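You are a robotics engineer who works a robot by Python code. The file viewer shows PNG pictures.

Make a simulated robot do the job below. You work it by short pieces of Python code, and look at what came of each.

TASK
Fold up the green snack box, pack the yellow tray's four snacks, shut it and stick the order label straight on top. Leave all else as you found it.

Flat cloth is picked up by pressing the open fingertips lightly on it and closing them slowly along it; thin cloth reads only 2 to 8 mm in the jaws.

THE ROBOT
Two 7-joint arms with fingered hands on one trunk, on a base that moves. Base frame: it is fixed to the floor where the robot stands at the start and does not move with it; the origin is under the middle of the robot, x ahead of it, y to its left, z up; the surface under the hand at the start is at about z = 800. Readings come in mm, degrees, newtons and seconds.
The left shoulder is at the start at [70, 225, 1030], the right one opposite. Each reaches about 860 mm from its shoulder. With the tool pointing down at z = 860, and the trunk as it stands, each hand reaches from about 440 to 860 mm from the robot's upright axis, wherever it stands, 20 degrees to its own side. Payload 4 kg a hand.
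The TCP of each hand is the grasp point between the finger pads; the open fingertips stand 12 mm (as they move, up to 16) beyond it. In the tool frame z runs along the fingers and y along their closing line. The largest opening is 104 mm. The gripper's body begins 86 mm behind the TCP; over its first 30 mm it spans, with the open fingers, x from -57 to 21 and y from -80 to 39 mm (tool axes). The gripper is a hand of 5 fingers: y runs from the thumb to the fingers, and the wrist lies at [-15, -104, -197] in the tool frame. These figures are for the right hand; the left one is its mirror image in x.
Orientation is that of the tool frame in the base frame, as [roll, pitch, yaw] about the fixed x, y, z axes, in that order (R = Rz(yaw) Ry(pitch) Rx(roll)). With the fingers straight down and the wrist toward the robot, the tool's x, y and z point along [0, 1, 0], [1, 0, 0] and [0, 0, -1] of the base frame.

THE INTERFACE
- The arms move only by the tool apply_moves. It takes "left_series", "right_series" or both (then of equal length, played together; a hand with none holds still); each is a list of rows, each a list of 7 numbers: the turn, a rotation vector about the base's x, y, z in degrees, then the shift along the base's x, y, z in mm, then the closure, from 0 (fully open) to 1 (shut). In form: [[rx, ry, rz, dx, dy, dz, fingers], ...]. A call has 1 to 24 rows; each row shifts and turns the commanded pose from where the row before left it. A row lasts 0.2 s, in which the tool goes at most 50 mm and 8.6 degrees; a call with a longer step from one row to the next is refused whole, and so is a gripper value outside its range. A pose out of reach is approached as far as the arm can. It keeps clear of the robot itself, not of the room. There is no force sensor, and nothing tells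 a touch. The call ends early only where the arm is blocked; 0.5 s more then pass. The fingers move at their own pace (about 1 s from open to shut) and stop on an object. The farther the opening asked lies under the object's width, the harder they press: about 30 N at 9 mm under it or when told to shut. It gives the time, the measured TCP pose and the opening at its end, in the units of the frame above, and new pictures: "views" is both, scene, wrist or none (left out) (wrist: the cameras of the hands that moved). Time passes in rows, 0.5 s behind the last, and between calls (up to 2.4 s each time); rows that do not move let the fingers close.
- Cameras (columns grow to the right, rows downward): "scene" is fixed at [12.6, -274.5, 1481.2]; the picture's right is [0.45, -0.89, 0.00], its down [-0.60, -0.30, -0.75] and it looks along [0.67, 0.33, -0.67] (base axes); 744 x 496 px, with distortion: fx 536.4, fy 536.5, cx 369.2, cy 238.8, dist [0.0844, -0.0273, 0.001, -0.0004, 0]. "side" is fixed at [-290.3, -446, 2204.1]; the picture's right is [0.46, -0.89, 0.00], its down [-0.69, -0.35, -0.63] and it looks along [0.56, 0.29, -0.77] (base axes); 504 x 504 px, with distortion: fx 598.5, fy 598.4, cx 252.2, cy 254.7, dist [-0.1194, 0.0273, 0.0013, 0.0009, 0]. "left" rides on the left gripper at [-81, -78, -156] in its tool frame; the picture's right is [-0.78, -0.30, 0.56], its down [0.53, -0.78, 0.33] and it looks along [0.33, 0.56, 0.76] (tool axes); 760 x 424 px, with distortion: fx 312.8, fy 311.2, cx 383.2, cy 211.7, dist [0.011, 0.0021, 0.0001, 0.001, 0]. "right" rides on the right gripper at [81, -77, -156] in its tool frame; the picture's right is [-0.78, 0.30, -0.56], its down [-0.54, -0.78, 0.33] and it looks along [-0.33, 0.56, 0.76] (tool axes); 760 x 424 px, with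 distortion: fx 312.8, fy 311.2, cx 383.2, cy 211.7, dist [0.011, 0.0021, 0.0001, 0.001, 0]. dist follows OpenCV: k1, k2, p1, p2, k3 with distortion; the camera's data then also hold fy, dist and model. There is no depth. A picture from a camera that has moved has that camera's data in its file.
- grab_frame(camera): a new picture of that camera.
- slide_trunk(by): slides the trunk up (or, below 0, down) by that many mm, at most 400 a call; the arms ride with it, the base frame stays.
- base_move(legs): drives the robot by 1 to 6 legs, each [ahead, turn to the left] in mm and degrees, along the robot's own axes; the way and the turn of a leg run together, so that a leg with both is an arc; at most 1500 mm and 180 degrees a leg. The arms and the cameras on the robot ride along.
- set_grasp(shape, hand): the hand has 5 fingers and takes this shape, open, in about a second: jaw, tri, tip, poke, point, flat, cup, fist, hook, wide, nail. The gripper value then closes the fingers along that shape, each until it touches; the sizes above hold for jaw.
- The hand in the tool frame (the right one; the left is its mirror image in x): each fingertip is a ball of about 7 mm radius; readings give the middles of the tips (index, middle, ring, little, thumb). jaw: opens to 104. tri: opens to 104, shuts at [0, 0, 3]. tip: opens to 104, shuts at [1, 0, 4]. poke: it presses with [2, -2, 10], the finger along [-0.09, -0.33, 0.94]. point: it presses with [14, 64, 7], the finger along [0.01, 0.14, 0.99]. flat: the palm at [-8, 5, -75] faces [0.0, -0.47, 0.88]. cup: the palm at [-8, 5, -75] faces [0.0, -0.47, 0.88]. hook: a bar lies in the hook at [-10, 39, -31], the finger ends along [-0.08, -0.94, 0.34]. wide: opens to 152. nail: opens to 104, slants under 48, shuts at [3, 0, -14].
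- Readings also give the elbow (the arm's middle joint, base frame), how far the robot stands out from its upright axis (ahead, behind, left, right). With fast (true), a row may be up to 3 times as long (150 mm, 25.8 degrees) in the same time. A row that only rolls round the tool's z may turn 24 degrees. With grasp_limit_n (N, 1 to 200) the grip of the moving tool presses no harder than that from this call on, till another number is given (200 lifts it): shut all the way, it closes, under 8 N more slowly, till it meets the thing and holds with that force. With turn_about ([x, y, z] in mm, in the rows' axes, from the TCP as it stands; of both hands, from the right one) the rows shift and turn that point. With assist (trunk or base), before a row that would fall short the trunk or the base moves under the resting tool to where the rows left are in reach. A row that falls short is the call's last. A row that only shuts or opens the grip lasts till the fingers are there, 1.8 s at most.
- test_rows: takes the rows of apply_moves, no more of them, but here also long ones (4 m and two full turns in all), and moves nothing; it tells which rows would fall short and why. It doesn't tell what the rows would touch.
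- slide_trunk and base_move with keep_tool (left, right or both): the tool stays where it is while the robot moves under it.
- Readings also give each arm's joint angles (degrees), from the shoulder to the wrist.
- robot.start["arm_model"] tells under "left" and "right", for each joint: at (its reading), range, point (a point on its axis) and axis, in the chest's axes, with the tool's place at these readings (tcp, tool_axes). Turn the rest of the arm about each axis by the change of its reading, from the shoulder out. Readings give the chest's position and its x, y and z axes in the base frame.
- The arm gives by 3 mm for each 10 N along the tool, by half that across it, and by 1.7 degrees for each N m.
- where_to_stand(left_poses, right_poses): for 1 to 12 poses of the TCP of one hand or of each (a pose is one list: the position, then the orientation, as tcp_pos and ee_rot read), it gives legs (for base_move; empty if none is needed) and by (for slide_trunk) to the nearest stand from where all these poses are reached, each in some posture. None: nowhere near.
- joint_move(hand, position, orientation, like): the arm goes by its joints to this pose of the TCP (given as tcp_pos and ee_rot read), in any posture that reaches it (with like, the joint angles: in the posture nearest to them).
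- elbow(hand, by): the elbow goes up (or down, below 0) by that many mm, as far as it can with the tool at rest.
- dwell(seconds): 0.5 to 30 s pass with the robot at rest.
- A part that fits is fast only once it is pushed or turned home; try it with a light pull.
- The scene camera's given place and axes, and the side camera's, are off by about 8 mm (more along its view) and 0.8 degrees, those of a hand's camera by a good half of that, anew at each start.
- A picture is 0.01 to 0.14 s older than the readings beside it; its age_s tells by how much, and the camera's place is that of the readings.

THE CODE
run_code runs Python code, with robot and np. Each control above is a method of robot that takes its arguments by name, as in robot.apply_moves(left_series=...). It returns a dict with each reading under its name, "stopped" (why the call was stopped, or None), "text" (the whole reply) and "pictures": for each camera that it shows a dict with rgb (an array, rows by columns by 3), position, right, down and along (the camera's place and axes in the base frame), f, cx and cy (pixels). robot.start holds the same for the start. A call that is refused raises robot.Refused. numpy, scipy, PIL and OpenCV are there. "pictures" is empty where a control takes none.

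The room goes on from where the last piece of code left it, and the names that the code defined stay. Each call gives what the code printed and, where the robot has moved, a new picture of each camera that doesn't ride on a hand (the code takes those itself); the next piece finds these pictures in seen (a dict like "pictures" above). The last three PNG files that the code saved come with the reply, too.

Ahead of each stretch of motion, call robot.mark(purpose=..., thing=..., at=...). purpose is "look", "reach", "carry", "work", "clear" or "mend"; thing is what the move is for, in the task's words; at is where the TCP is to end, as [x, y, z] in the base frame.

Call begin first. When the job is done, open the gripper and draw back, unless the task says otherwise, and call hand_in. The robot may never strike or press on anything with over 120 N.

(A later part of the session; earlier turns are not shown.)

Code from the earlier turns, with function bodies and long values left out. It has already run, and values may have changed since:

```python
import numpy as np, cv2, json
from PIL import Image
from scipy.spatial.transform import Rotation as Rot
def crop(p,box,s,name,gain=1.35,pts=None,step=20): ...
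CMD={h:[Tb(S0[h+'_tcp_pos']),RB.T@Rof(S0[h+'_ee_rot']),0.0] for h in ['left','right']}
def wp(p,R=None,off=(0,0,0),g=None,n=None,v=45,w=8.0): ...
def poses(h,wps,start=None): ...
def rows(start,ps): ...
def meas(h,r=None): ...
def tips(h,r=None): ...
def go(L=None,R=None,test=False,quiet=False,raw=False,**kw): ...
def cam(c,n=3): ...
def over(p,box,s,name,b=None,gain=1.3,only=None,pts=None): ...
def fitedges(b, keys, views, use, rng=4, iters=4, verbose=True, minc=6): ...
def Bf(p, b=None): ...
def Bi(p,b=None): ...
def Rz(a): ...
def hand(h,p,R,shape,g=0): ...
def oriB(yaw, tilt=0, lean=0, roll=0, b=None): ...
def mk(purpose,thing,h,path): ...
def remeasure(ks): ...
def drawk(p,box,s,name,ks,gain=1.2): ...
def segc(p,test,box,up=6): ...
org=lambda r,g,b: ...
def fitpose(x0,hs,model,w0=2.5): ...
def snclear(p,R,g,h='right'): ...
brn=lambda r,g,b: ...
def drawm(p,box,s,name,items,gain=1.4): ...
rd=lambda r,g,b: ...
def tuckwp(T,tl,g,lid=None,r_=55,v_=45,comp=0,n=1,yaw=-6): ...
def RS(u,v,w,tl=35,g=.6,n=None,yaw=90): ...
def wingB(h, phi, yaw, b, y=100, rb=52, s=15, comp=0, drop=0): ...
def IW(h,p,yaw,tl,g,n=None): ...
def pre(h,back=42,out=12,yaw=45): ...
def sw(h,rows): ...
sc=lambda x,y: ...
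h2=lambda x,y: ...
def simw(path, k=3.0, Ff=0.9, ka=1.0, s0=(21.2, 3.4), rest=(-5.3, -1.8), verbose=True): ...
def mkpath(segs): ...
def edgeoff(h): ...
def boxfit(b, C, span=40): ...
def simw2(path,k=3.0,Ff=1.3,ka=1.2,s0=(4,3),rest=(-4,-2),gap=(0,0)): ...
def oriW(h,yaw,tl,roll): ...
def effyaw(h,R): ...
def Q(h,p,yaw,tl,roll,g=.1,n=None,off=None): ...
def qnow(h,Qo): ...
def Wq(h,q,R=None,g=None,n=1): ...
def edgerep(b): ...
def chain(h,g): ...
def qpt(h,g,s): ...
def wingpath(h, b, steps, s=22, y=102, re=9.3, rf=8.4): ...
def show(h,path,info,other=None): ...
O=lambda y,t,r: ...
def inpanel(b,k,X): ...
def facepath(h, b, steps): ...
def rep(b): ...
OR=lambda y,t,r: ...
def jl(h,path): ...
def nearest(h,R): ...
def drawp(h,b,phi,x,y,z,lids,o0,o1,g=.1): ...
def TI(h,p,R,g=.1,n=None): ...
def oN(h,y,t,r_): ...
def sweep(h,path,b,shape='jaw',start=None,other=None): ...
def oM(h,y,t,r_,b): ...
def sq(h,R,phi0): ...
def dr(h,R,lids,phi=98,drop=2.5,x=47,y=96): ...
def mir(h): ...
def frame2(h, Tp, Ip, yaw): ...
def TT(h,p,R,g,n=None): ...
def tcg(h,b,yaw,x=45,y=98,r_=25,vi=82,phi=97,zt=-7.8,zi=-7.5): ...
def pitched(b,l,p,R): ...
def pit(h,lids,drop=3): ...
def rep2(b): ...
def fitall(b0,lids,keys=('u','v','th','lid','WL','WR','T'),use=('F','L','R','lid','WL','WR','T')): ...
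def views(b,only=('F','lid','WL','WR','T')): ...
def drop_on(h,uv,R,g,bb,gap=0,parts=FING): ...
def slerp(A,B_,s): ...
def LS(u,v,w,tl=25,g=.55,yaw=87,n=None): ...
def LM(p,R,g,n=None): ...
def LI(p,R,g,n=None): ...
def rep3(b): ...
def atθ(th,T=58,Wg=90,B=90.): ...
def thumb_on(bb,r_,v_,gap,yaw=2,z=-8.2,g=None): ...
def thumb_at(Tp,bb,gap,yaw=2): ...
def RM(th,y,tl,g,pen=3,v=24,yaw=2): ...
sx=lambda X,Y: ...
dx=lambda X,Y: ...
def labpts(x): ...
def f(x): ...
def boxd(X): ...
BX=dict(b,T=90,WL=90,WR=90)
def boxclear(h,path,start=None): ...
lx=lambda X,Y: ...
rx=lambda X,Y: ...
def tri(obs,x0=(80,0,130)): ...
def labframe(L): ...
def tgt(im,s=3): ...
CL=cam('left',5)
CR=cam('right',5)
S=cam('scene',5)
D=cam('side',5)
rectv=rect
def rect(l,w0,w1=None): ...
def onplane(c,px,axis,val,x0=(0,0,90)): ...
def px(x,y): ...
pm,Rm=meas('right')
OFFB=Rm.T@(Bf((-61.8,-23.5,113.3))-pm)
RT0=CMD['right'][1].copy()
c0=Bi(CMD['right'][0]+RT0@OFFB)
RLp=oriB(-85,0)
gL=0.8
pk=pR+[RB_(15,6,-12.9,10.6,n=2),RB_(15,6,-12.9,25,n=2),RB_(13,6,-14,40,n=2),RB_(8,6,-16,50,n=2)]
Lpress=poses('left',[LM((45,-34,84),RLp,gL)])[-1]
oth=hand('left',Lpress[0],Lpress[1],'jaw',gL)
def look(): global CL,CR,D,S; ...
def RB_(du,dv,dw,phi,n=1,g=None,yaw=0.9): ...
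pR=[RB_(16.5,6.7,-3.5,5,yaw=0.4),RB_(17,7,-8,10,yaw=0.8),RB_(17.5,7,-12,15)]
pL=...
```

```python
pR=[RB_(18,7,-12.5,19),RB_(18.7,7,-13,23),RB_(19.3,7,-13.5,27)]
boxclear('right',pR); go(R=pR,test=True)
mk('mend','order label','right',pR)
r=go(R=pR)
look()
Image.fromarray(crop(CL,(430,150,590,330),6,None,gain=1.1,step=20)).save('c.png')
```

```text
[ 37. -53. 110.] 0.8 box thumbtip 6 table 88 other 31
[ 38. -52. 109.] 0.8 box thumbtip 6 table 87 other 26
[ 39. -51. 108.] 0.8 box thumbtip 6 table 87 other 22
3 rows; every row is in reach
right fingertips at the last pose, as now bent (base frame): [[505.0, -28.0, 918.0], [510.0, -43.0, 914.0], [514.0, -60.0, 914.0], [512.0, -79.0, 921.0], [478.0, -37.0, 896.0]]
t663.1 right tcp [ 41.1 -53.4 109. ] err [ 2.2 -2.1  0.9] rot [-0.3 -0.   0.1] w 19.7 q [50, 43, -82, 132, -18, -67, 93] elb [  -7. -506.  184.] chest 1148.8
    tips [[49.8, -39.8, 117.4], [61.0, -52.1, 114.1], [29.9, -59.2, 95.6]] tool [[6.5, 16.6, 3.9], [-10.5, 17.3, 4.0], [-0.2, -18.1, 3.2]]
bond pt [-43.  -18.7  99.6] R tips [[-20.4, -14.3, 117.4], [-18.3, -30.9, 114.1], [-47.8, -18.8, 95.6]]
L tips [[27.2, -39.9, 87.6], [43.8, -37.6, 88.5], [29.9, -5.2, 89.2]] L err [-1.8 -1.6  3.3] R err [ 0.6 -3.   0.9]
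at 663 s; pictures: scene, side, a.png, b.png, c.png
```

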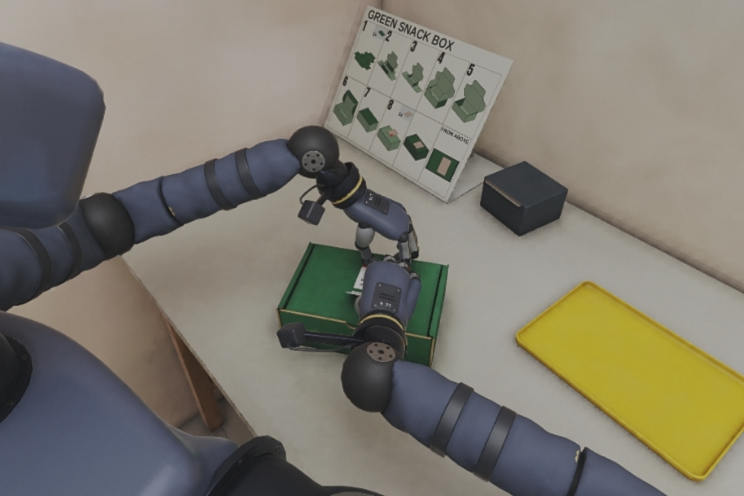

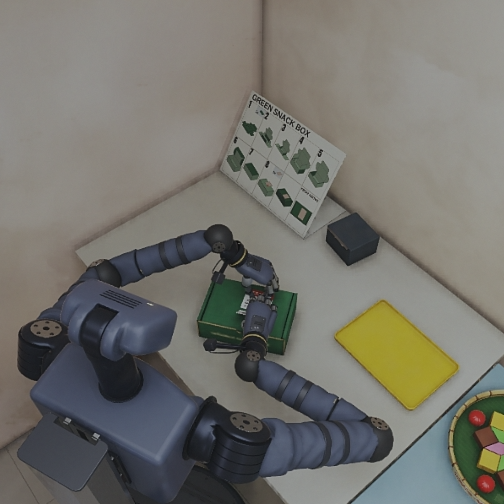

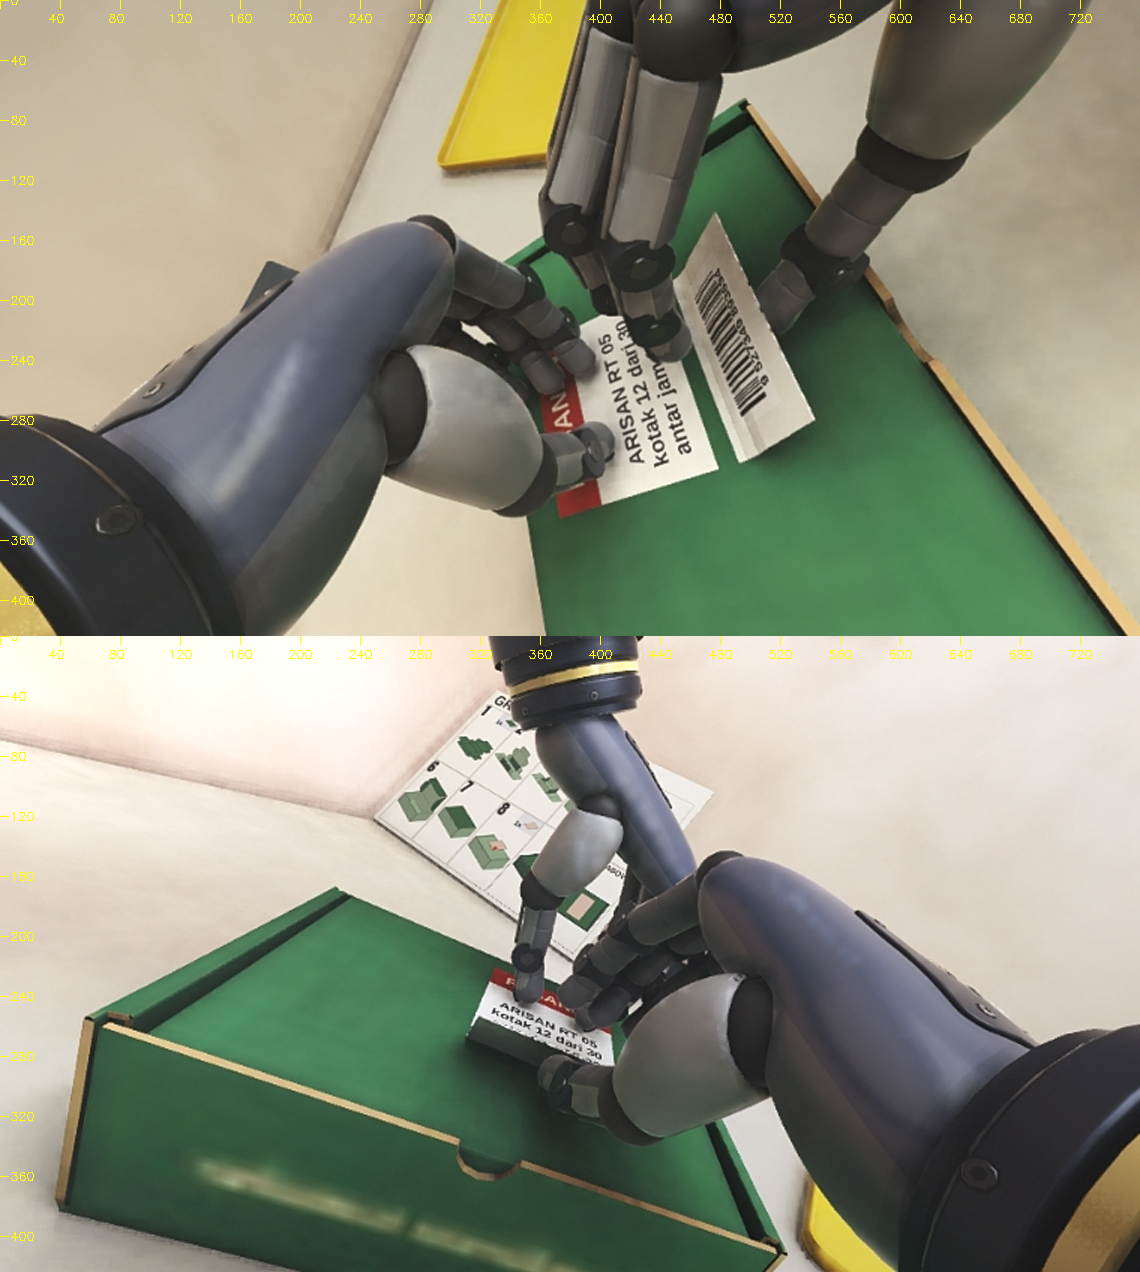

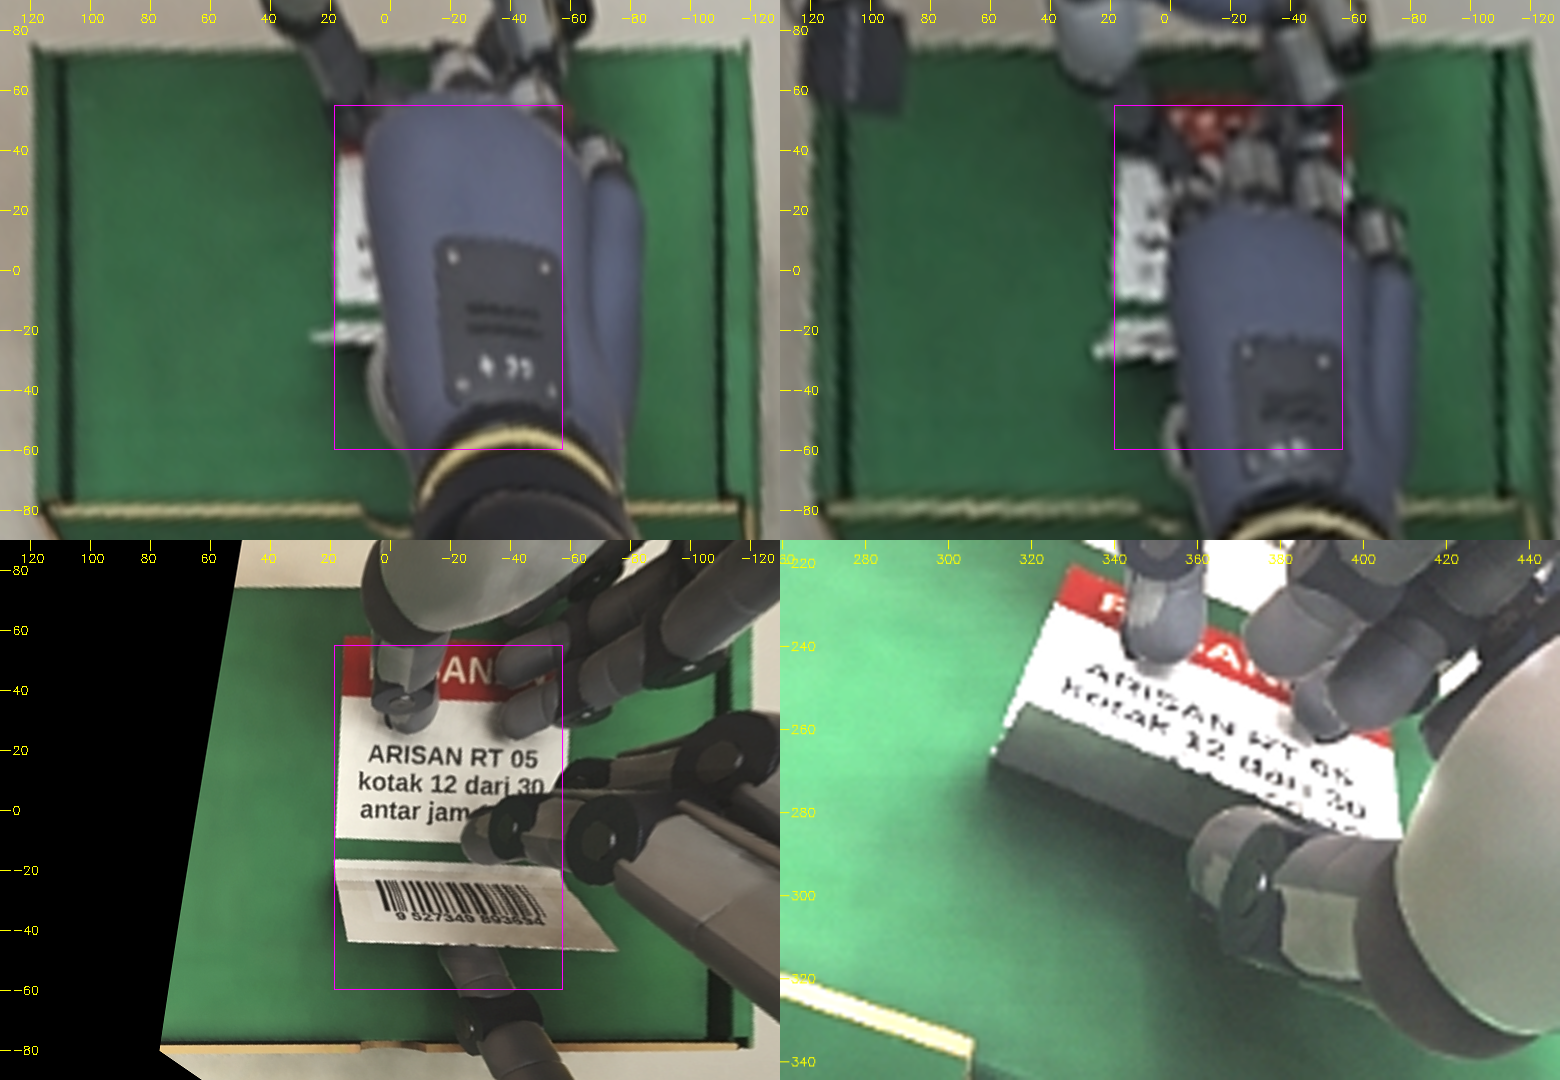

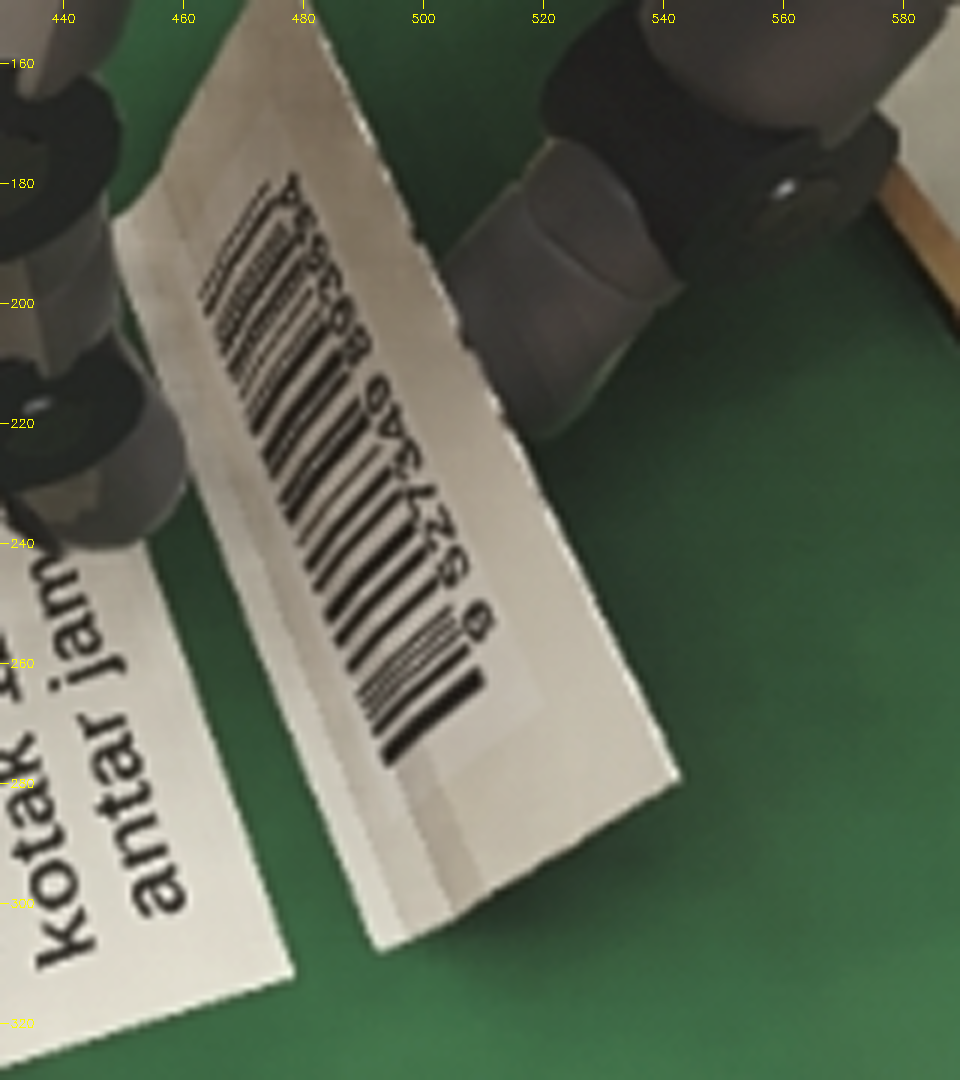

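```python
x,e=tri([(CL,np.array((542.7,279.))),(CR,np.array((319.3,254.)))]); print('NL',Bi(x).round(1),e)
NL=Bi(x)
print('NR',onplane(CL,(477.5,141.5),1,NL[1]-76).round(1))
for q in [(478.5,312),(493,308),(505,303),(513,297),(528,288)]: print(onplane(CL,q,1,NL[1]-0.5).round(1))
print(Bi(tips('right'))[4])
```

```text
NL [-45.3  18.2 103.8] 2.4
NR [-48.3 -57.8 103.2]
[-8.2 17.7 77. ]
[-15.2  17.7  73.8]
[-22.2  17.7  75.6]
[-28.3  17.7  83.2]
[-37.1  17.7  91. ]
[-47.80267088 -18.75354532  95.56889379]
at 663 s; pictures: none, as the robot has not moved
```

```python
pR=[RB_(17,7,-14,30),RB_(14,7,-14.8,33),RB_(10.5,7,-15.5,36)]
boxclear('right',pR); go(R=pR,test=True)
mk('mend','order label','right',pR)
r=go(R=pR)
look()
Image.fromarray(crop(CL,(430,130,610,330),5,None,gain=1.1,step=20)).save('c.png')
```

```text
[ 37. -52. 107.] 0.8 box thumbtip 6 table 87 other 22
[ 35. -54. 106.] 0.8 box thumbtip 5 table 87 other 23
[ 33. -56. 105.] 0.8 box thumbtip 5 table 86 other 24
3 rows; every row is in reach
right fingertips at the last pose, as now bent (base frame): [[499.0, -29.0, 912.0], [503.0, -45.0, 908.0], [507.0, -62.0, 908.0], [507.0, -80.0, 916.0], [468.0, -39.0, 895.0]]
t664.2 right tcp [ 34.  -56.4 105.6] err [ 1.2 -0.8  0.8] rot [0.2 0.  0.1] w 19.7 q [54, 43, -82, 133, -3, -70, 90] elb [   3. -505.  204.] chest 1149.1
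    tips [[43.6, -42.2, 111.7], [54.4, -54.8, 108.0], [21.3, -63.2, 94.2]] tool [[6.5, 16.6, 3.9], [-10.5, 17.3, 4.0], [-0.2, -18.1, 3.2]]
bond pt [-51.9 -17.   97.5] R tips [[-26.8, -12.7, 111.7], [-25.3, -29.2, 108.0], [-57.2, -17.0, 94.2]]
L tips [[27.3, -39.9, 87.6], [44.0, -37.5, 88.6], [29.8, -1.7, 87.9]] L err [-1.7 -1.6  3.3] R err [ 0.5 -1.3  0.8]
at 664 s; pictures: scene, side, a.png, b.png, c.png
```

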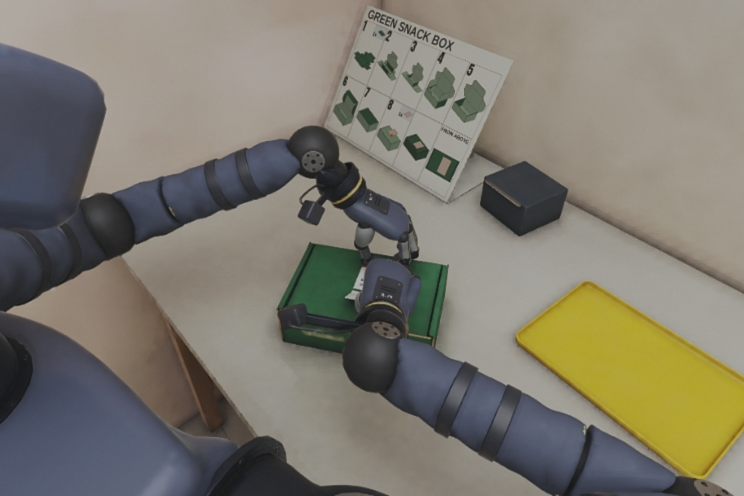

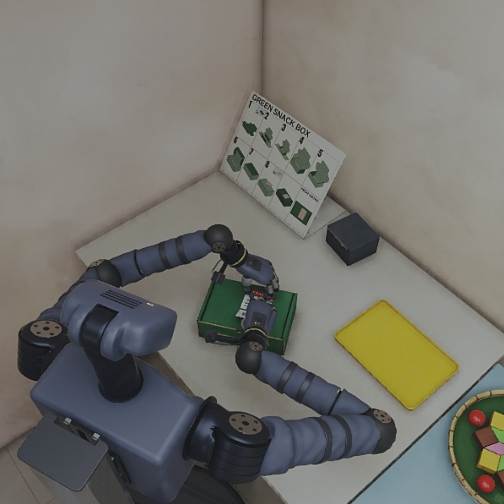

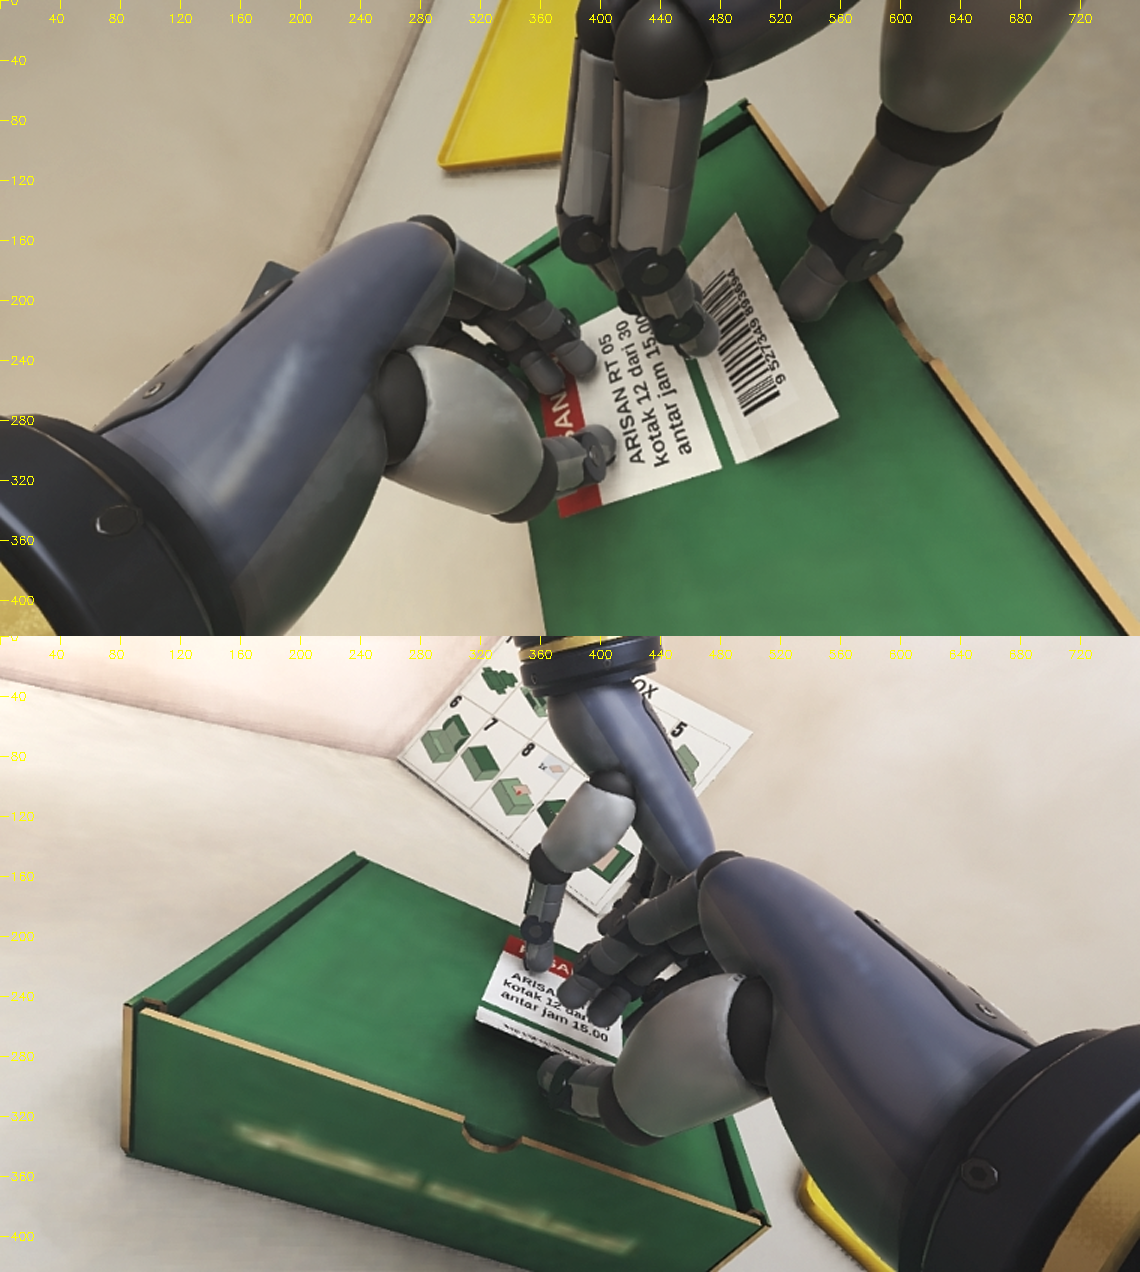

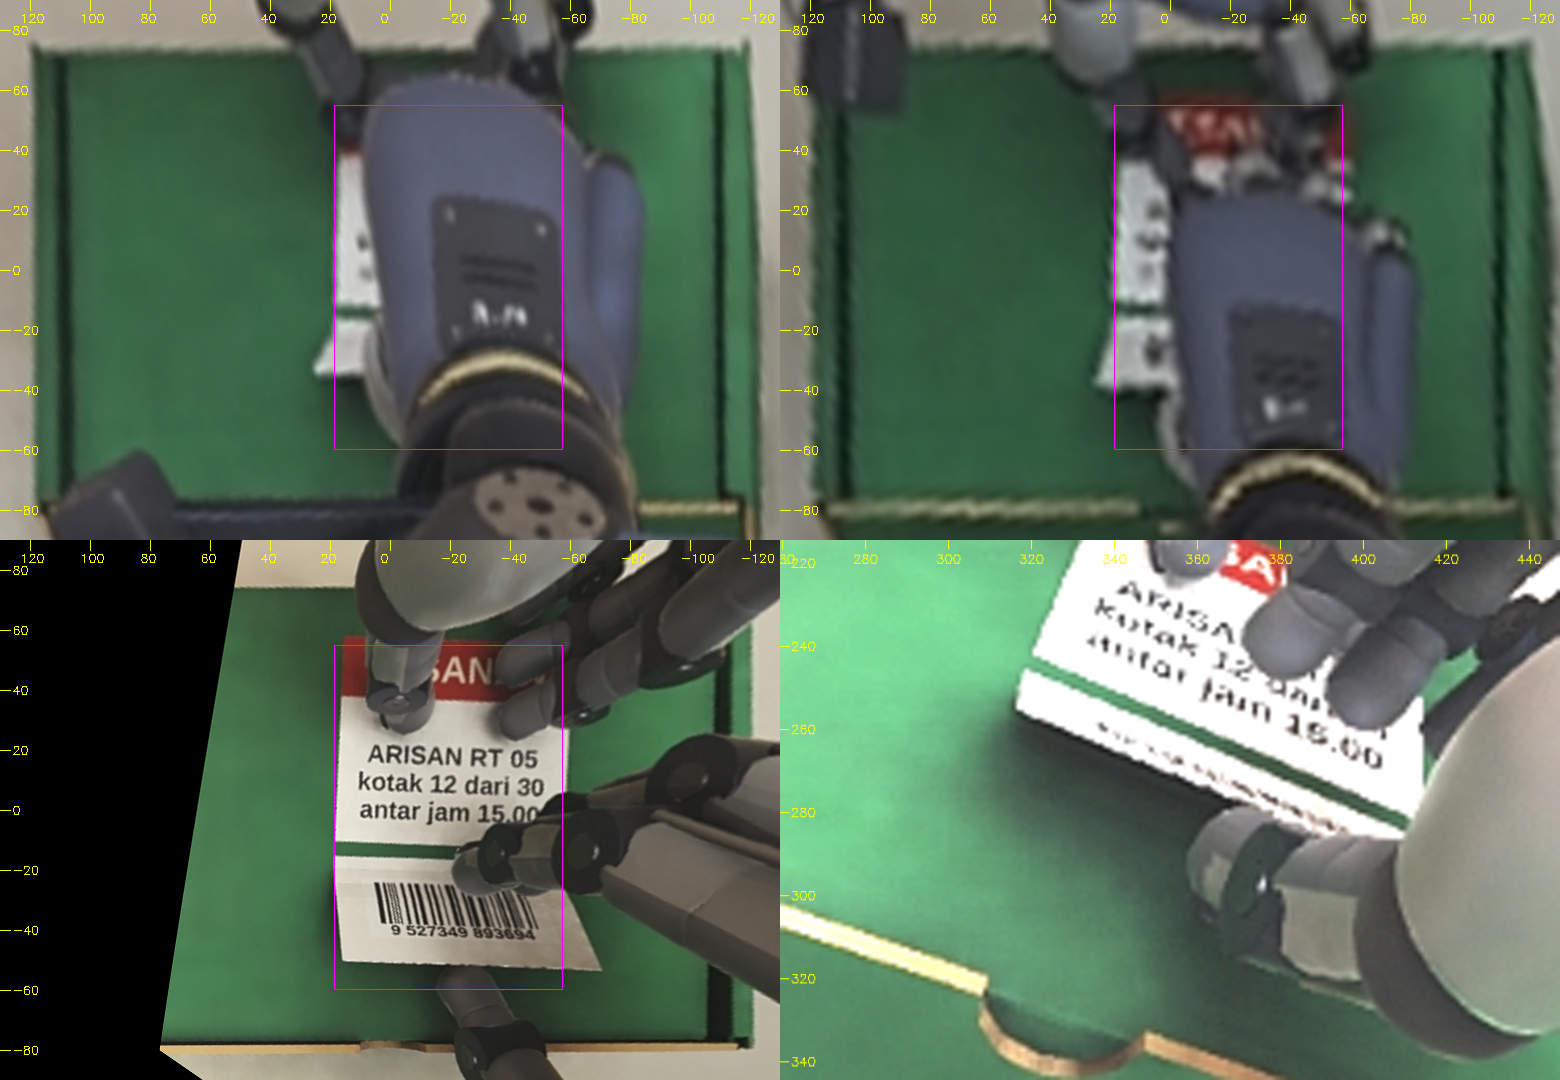

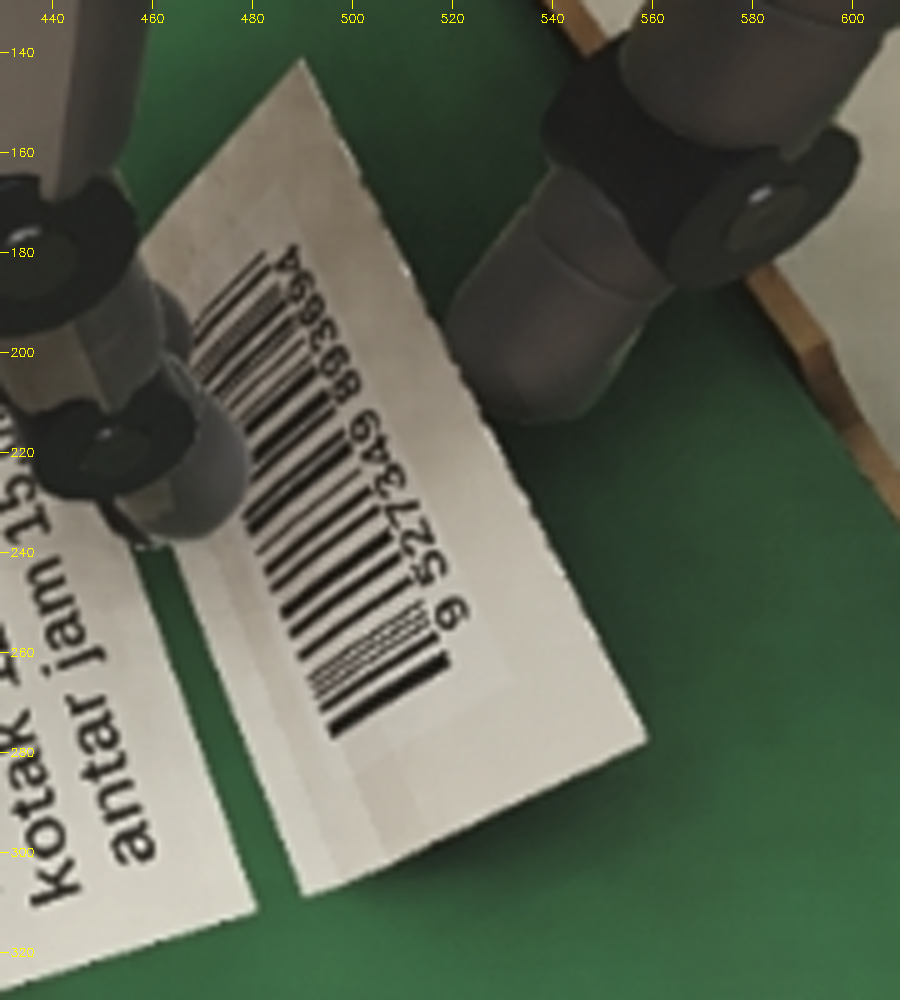

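```python
Rcur=CMD['right'][1].copy()
Rend=oriB(0,30)
pR=[RB_(4,7,-15.5,36),RB_(-5,6,-13,36),wp(Bf((-70,-32,128)),Rcur,g=0.7,n=1),wp(Bf((-76,-62,160)),slerp(Rcur,Rend,0.3),g=0.5,n=1),wp(Bf((-78,-102,186)),slerp(Rcur,Rend,0.6),g=0.3,n=1),wp(Bf((-76,-147,204)),slerp(Rcur,Rend,0.85),g=0.1,n=1),wp(Bf((-72,-190,214)),Rend,g=0.0,n=1)]
boxclear('right',pR); jl('right',pR); go(R=pR,test=True)
print(rows(CMD['right'],poses('right',pR)))
```

```text
[ 27. -59. 105.] 0.8 box thumbtip 5 table 86 other 30
[ 21. -65. 107.] 0.8 box thumbtip 7 table 89 other 38
[ 19. -83. 128.] 0.7 box thumbtip 27 table 107 other 44
[  32. -111.  160.] 0.5 box thumbtip 58 table 134 other 51
[  53. -145.  186.] 0.3 box thumbtip 81 table 155 other 68
[  81. -180.  204.] 0.1 box thumbtip 99 table 168 other 103
[ 109. -213.  214.] 0.0 box thumbtip 123 table 175 other 140
right [ 54  43 -82 134  -4 -72  90] 0.1 0.0
right [ 53  43 -82 136  -5 -73  90] 0.1 0.0
right [ 55  47 -81 140  -1 -74  89] 0.0 0.0
right [ 60  52 -78 144   6 -76  85] 0.0 0.0
right [ 37  49 -44 144  16 -78  60] 7.7 1.1
right [ 28  49 -27 144  23 -77  47] 4.7 0.8
right [ 25  57 -20 143  29 -71  46] 0.0 0.0
7 rows; right hand would fall short: row 5, 6 (row 5: joint 4 at its end (1 is at the shoulder); short by 48.0 mm and 4.0 degrees; another posture of the arm reaches the last pose; with assist the robot looks for a place from which the rows are in reach)
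right fingertips at the last pose, as now bent (base frame): [[506.0, -203.0, 1021.0], [510.0, -220.0, 1021.0], [513.0, -237.0, 1024.0], [511.0, -252.0, 1036.0], [477.0, -216.0, 1003.0]]
[[-7.372528131653675e-17, 3.237292543066086e-15, 3.10138247040023e-16, -6.3610553996767445, -1.3367775440376588, 0.0, 0.8], [3.154711337227429e-16, 7.298790782718103e-16, -1.1927080055488202e-15, -8.601957085085084, -2.8295466609254665, 2.5, 0.8], [3.891964150392796e-16, -2.5074134647942754e-15, -3.10138247040023e-16, -8.079662001452716, -15.574079879602849, 20.730415700851367, 0.7], [-3.7763852497000263, -1.1400138096727557, -0.8715853332595508, 0.29799906508753404, -30.592665731465885, 32.0, 0.5], [-3.77638524970002, -1.1400138096727572, -0.8715853332595604, 6.269075532638838, -39.55627247309926, 26.0, 0.3], [-3.1469877080833597, -0.9500115080606298, -0.7263211110496292, 11.211861581699651, -43.626759676519725, 18.0, 0.1], [-1.8881926248500227, -0.5700069048363772, -0.4357926666297922, 12.757793229588607, -41.25819569383835, 10.0, 0.0]]
at 664 s; pictures: scene, side
```

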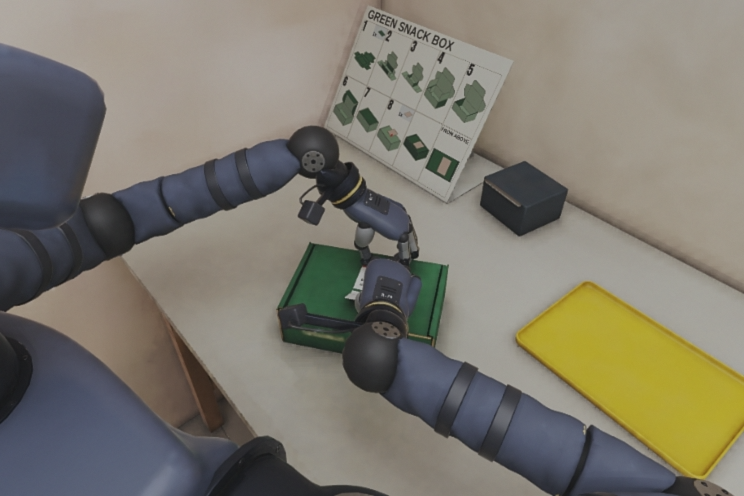

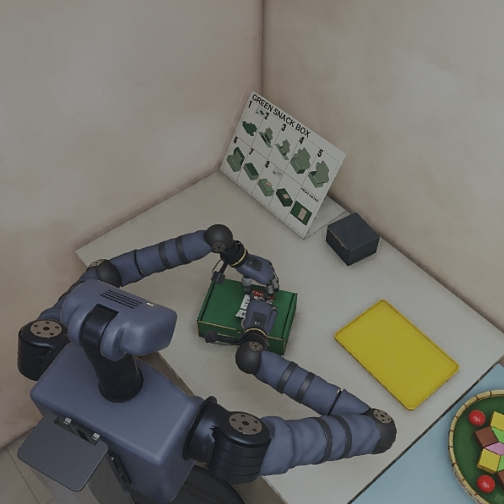

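```python
Rend=oriB(-12,28)
pR=[RB_(4,7,-15.5,36),RB_(-5,6,-13,36),wp(Bf((-66,-40,124)),Rcur,g=0.72,n=1),wp(Bf((-58,-80,143)),slerp(Rcur,Rend,0.25),g=0.55,n=1),wp(Bf((-42,-124,156)),slerp(Rcur,Rend,0.5),g=0.35,n=1),wp(Bf((-25,-168,165)),slerp(Rcur,Rend,0.75),g=0.15,n=1),wp(Bf((-10,-212,170)),Rend,g=0.0,n=1)]
boxclear('right',pR); jl('right',pR); go(R=pR,test=True)
print(np.array(rows(CMD['right'],poses('right',pR))).round(1))
```

```text
[ 27. -59. 105.] 0.8 box thumbtip 5 table 86 other 30
[ 21. -65. 107.] 0.8 box thumbtip 7 table 89 other 38
[ 27. -87. 124.] 0.72 box thumbtip 22 table 104 other 41
[  57. -115.  143.] 0.55 box thumbtip 37 table 119 other 41
[  95. -142.  156.] 0.35 box thumbtip 46 table 127 other 59
[ 135. -168.  165.] 0.15 box thumbtip 63 table 131 other 100
[ 172. -195.  170.] 0.0 box thumbtip 93 table 133 other 128
right [ 54  43 -82 134  -4 -72  90] 0.1 0.0
right [ 53  43 -82 136  -5 -73  90] 0.1 0.0
right [ 55  48 -81 139  -1 -71  89] 0.0 0.0
right [ 59  53 -78 140   5 -73  87] 0.0 0.0
right [ 62  57 -76 138  10 -72  84] 0.0 0.0
right [ 65  60 -75 134  14 -71  81] 0.0 0.0
right [ 67  62 -75 130  16 -70  77] 0.0 0.0
7 rows; every row is in reach
right fingertips at the last pose, as now bent (base frame): [[573.0, -215.0, 976.0], [573.0, -232.0, 976.0], [573.0, -249.0, 979.0], [568.0, -264.0, 991.0], [541.0, -221.0, 960.0]]
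[[ -0.    0.    0.   -6.4  -1.3   0.    0.8]
 [  0.    0.   -0.   -8.6  -2.8   2.5   0.8]
 [  0.   -0.   -0.   -2.5 -22.6  16.7   0.7]
 [ -3.3  -0.1  -3.7  16.1 -37.5  19.    0.6]
 [ -3.3  -0.1  -3.7  24.7 -39.8  13.    0.4]
 [ -3.3  -0.1  -3.7  25.7 -39.6   9.    0.2]
 [ -3.3  -0.1  -3.7  23.7 -40.    5.    0. ]]
at 664 s; pictures: scene, side
```

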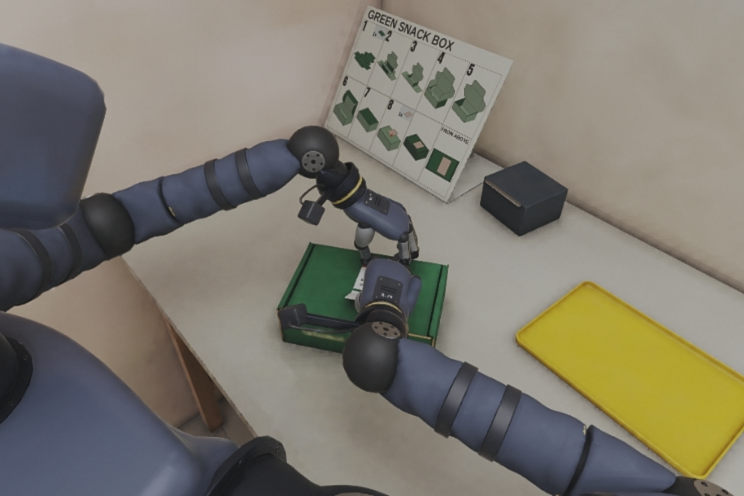

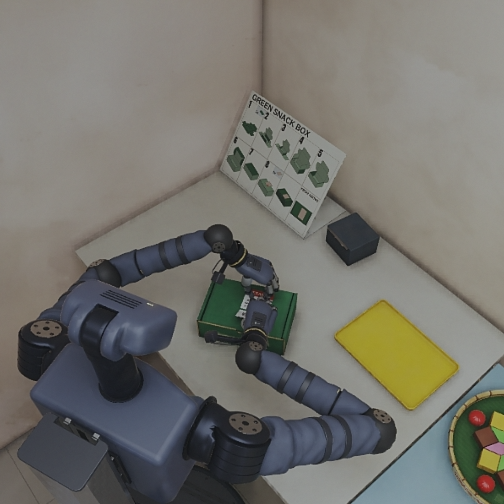

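```python
mk('clear','order label','right',pR)
r=go(R=pR)
look()
```

```text
t666.1 right tcp [ 175.3 -196.6  170.6] err [ 3.  -1.4  0.6] rot [-0.1  0.3 -0.1] w 96.6 q [66, 63, -74, 130, 17, -69, 76] elb [ -18. -592.  285.] chest 1151.4
    tips [[219.0, -171.6, 192.8], [228.6, -186.3, 194.1], [128.5, -217.3, 141.5]] tool [[5.8, 54.6, 3.6], [-11.5, 57.9, 3.9], [-0.6, -58.9, 2.0]]
bond pt [ -17.2 -212.6  162.5] R tips [[41.8, -219.6, 192.8], [41.1, -237.2, 194.1], [-58.6, -204.7, 141.5]]
L tips [[27.2, -38.9, 87.2], [43.9, -36.6, 88.1], [30.7, -2.7, 88.0]] L err [-1.8 -0.6  2.9] R err [ 1.6 -2.8  0.6]
at 672 s; pictures: scene, side, a.png, b.png
```

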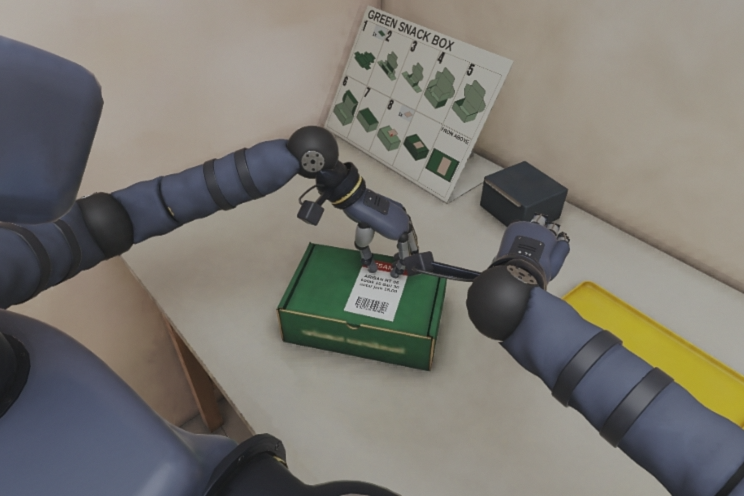

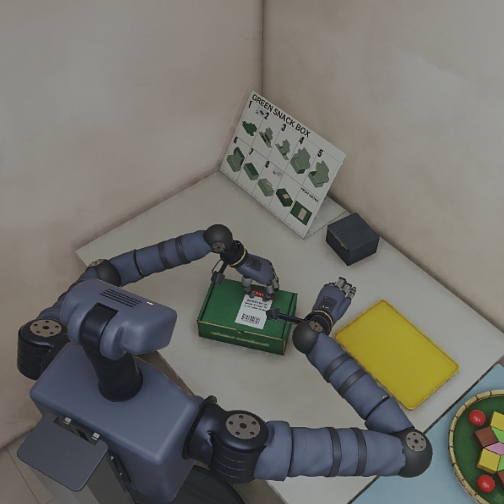

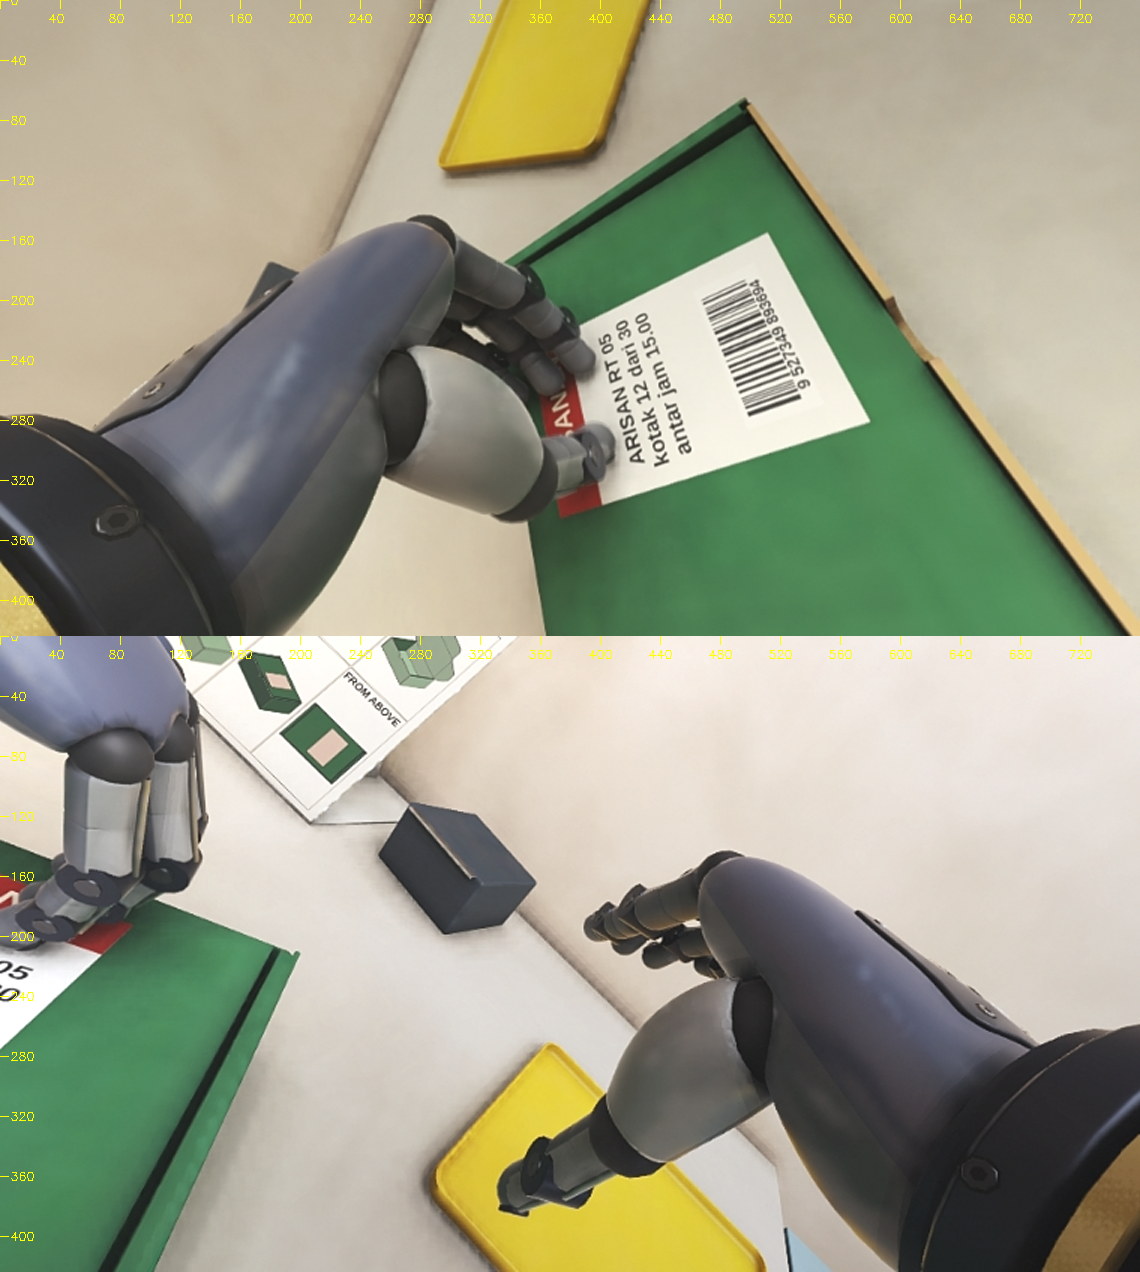

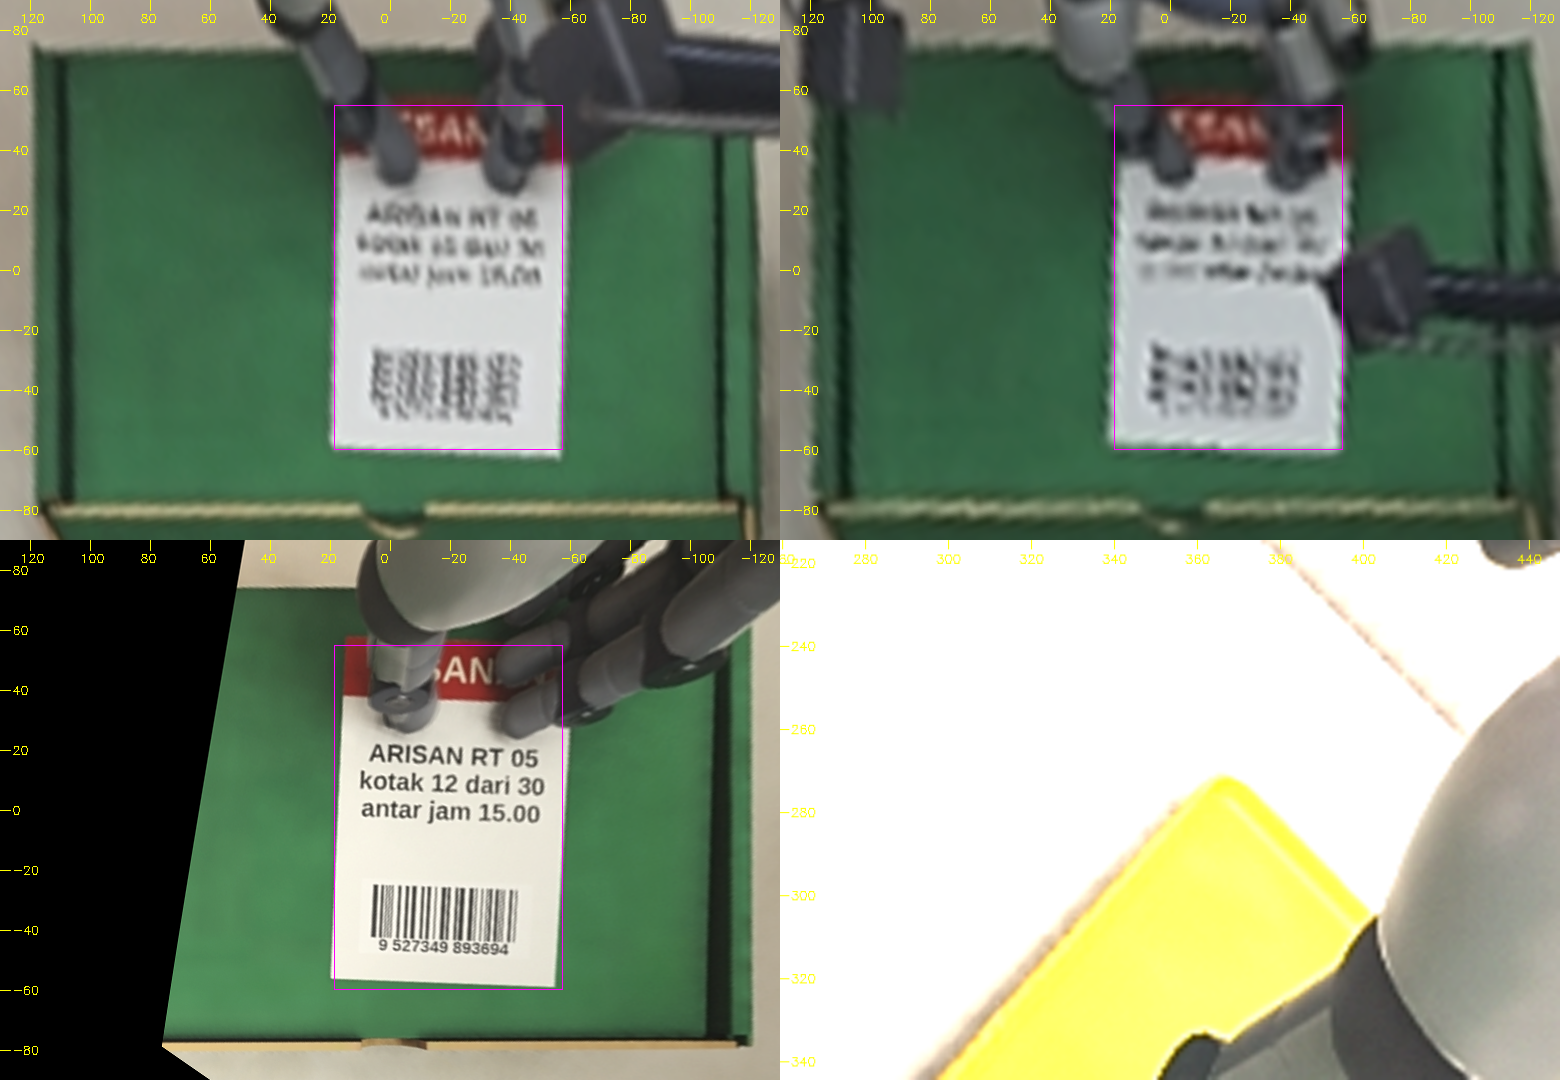

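```python
S=cam('scene',5); D=cam('side',5); CL=cam('left',5); CR=cam('right',5)
b=fitedges(dict(BX),['u','v','th'],[S,D,CL,CR],['F','L','R','B'],rng=3)
Image.fromarray(crop(S,(265,230,455,385),7,None,gain=1.3)).save('a.png')
Image.fromarray(over(CL,(440,50,760,424),3.5,None,b,gain=1.3,only=['lid','F'])).save('b.png')
for nm,(a,c) in {'NL':((579.5,281.2),(345.2,309.5)),'NR':((511.7,155.5),(391.7,318.8))}.items():
    x,e=tri([(CL,np.array(a)),(S,np.array(c))]); print(nm,Bi(x).round(1),e)
```

```text
{'u': 58.6, 'v': -16.0, 'th': 35.6} n 519 med 0.72
NL [-55.1  20.2  75.8] 1.5
NR [-58.  -53.9  78.9] 0.5
at 682 s; pictures: a.png, b.png
```

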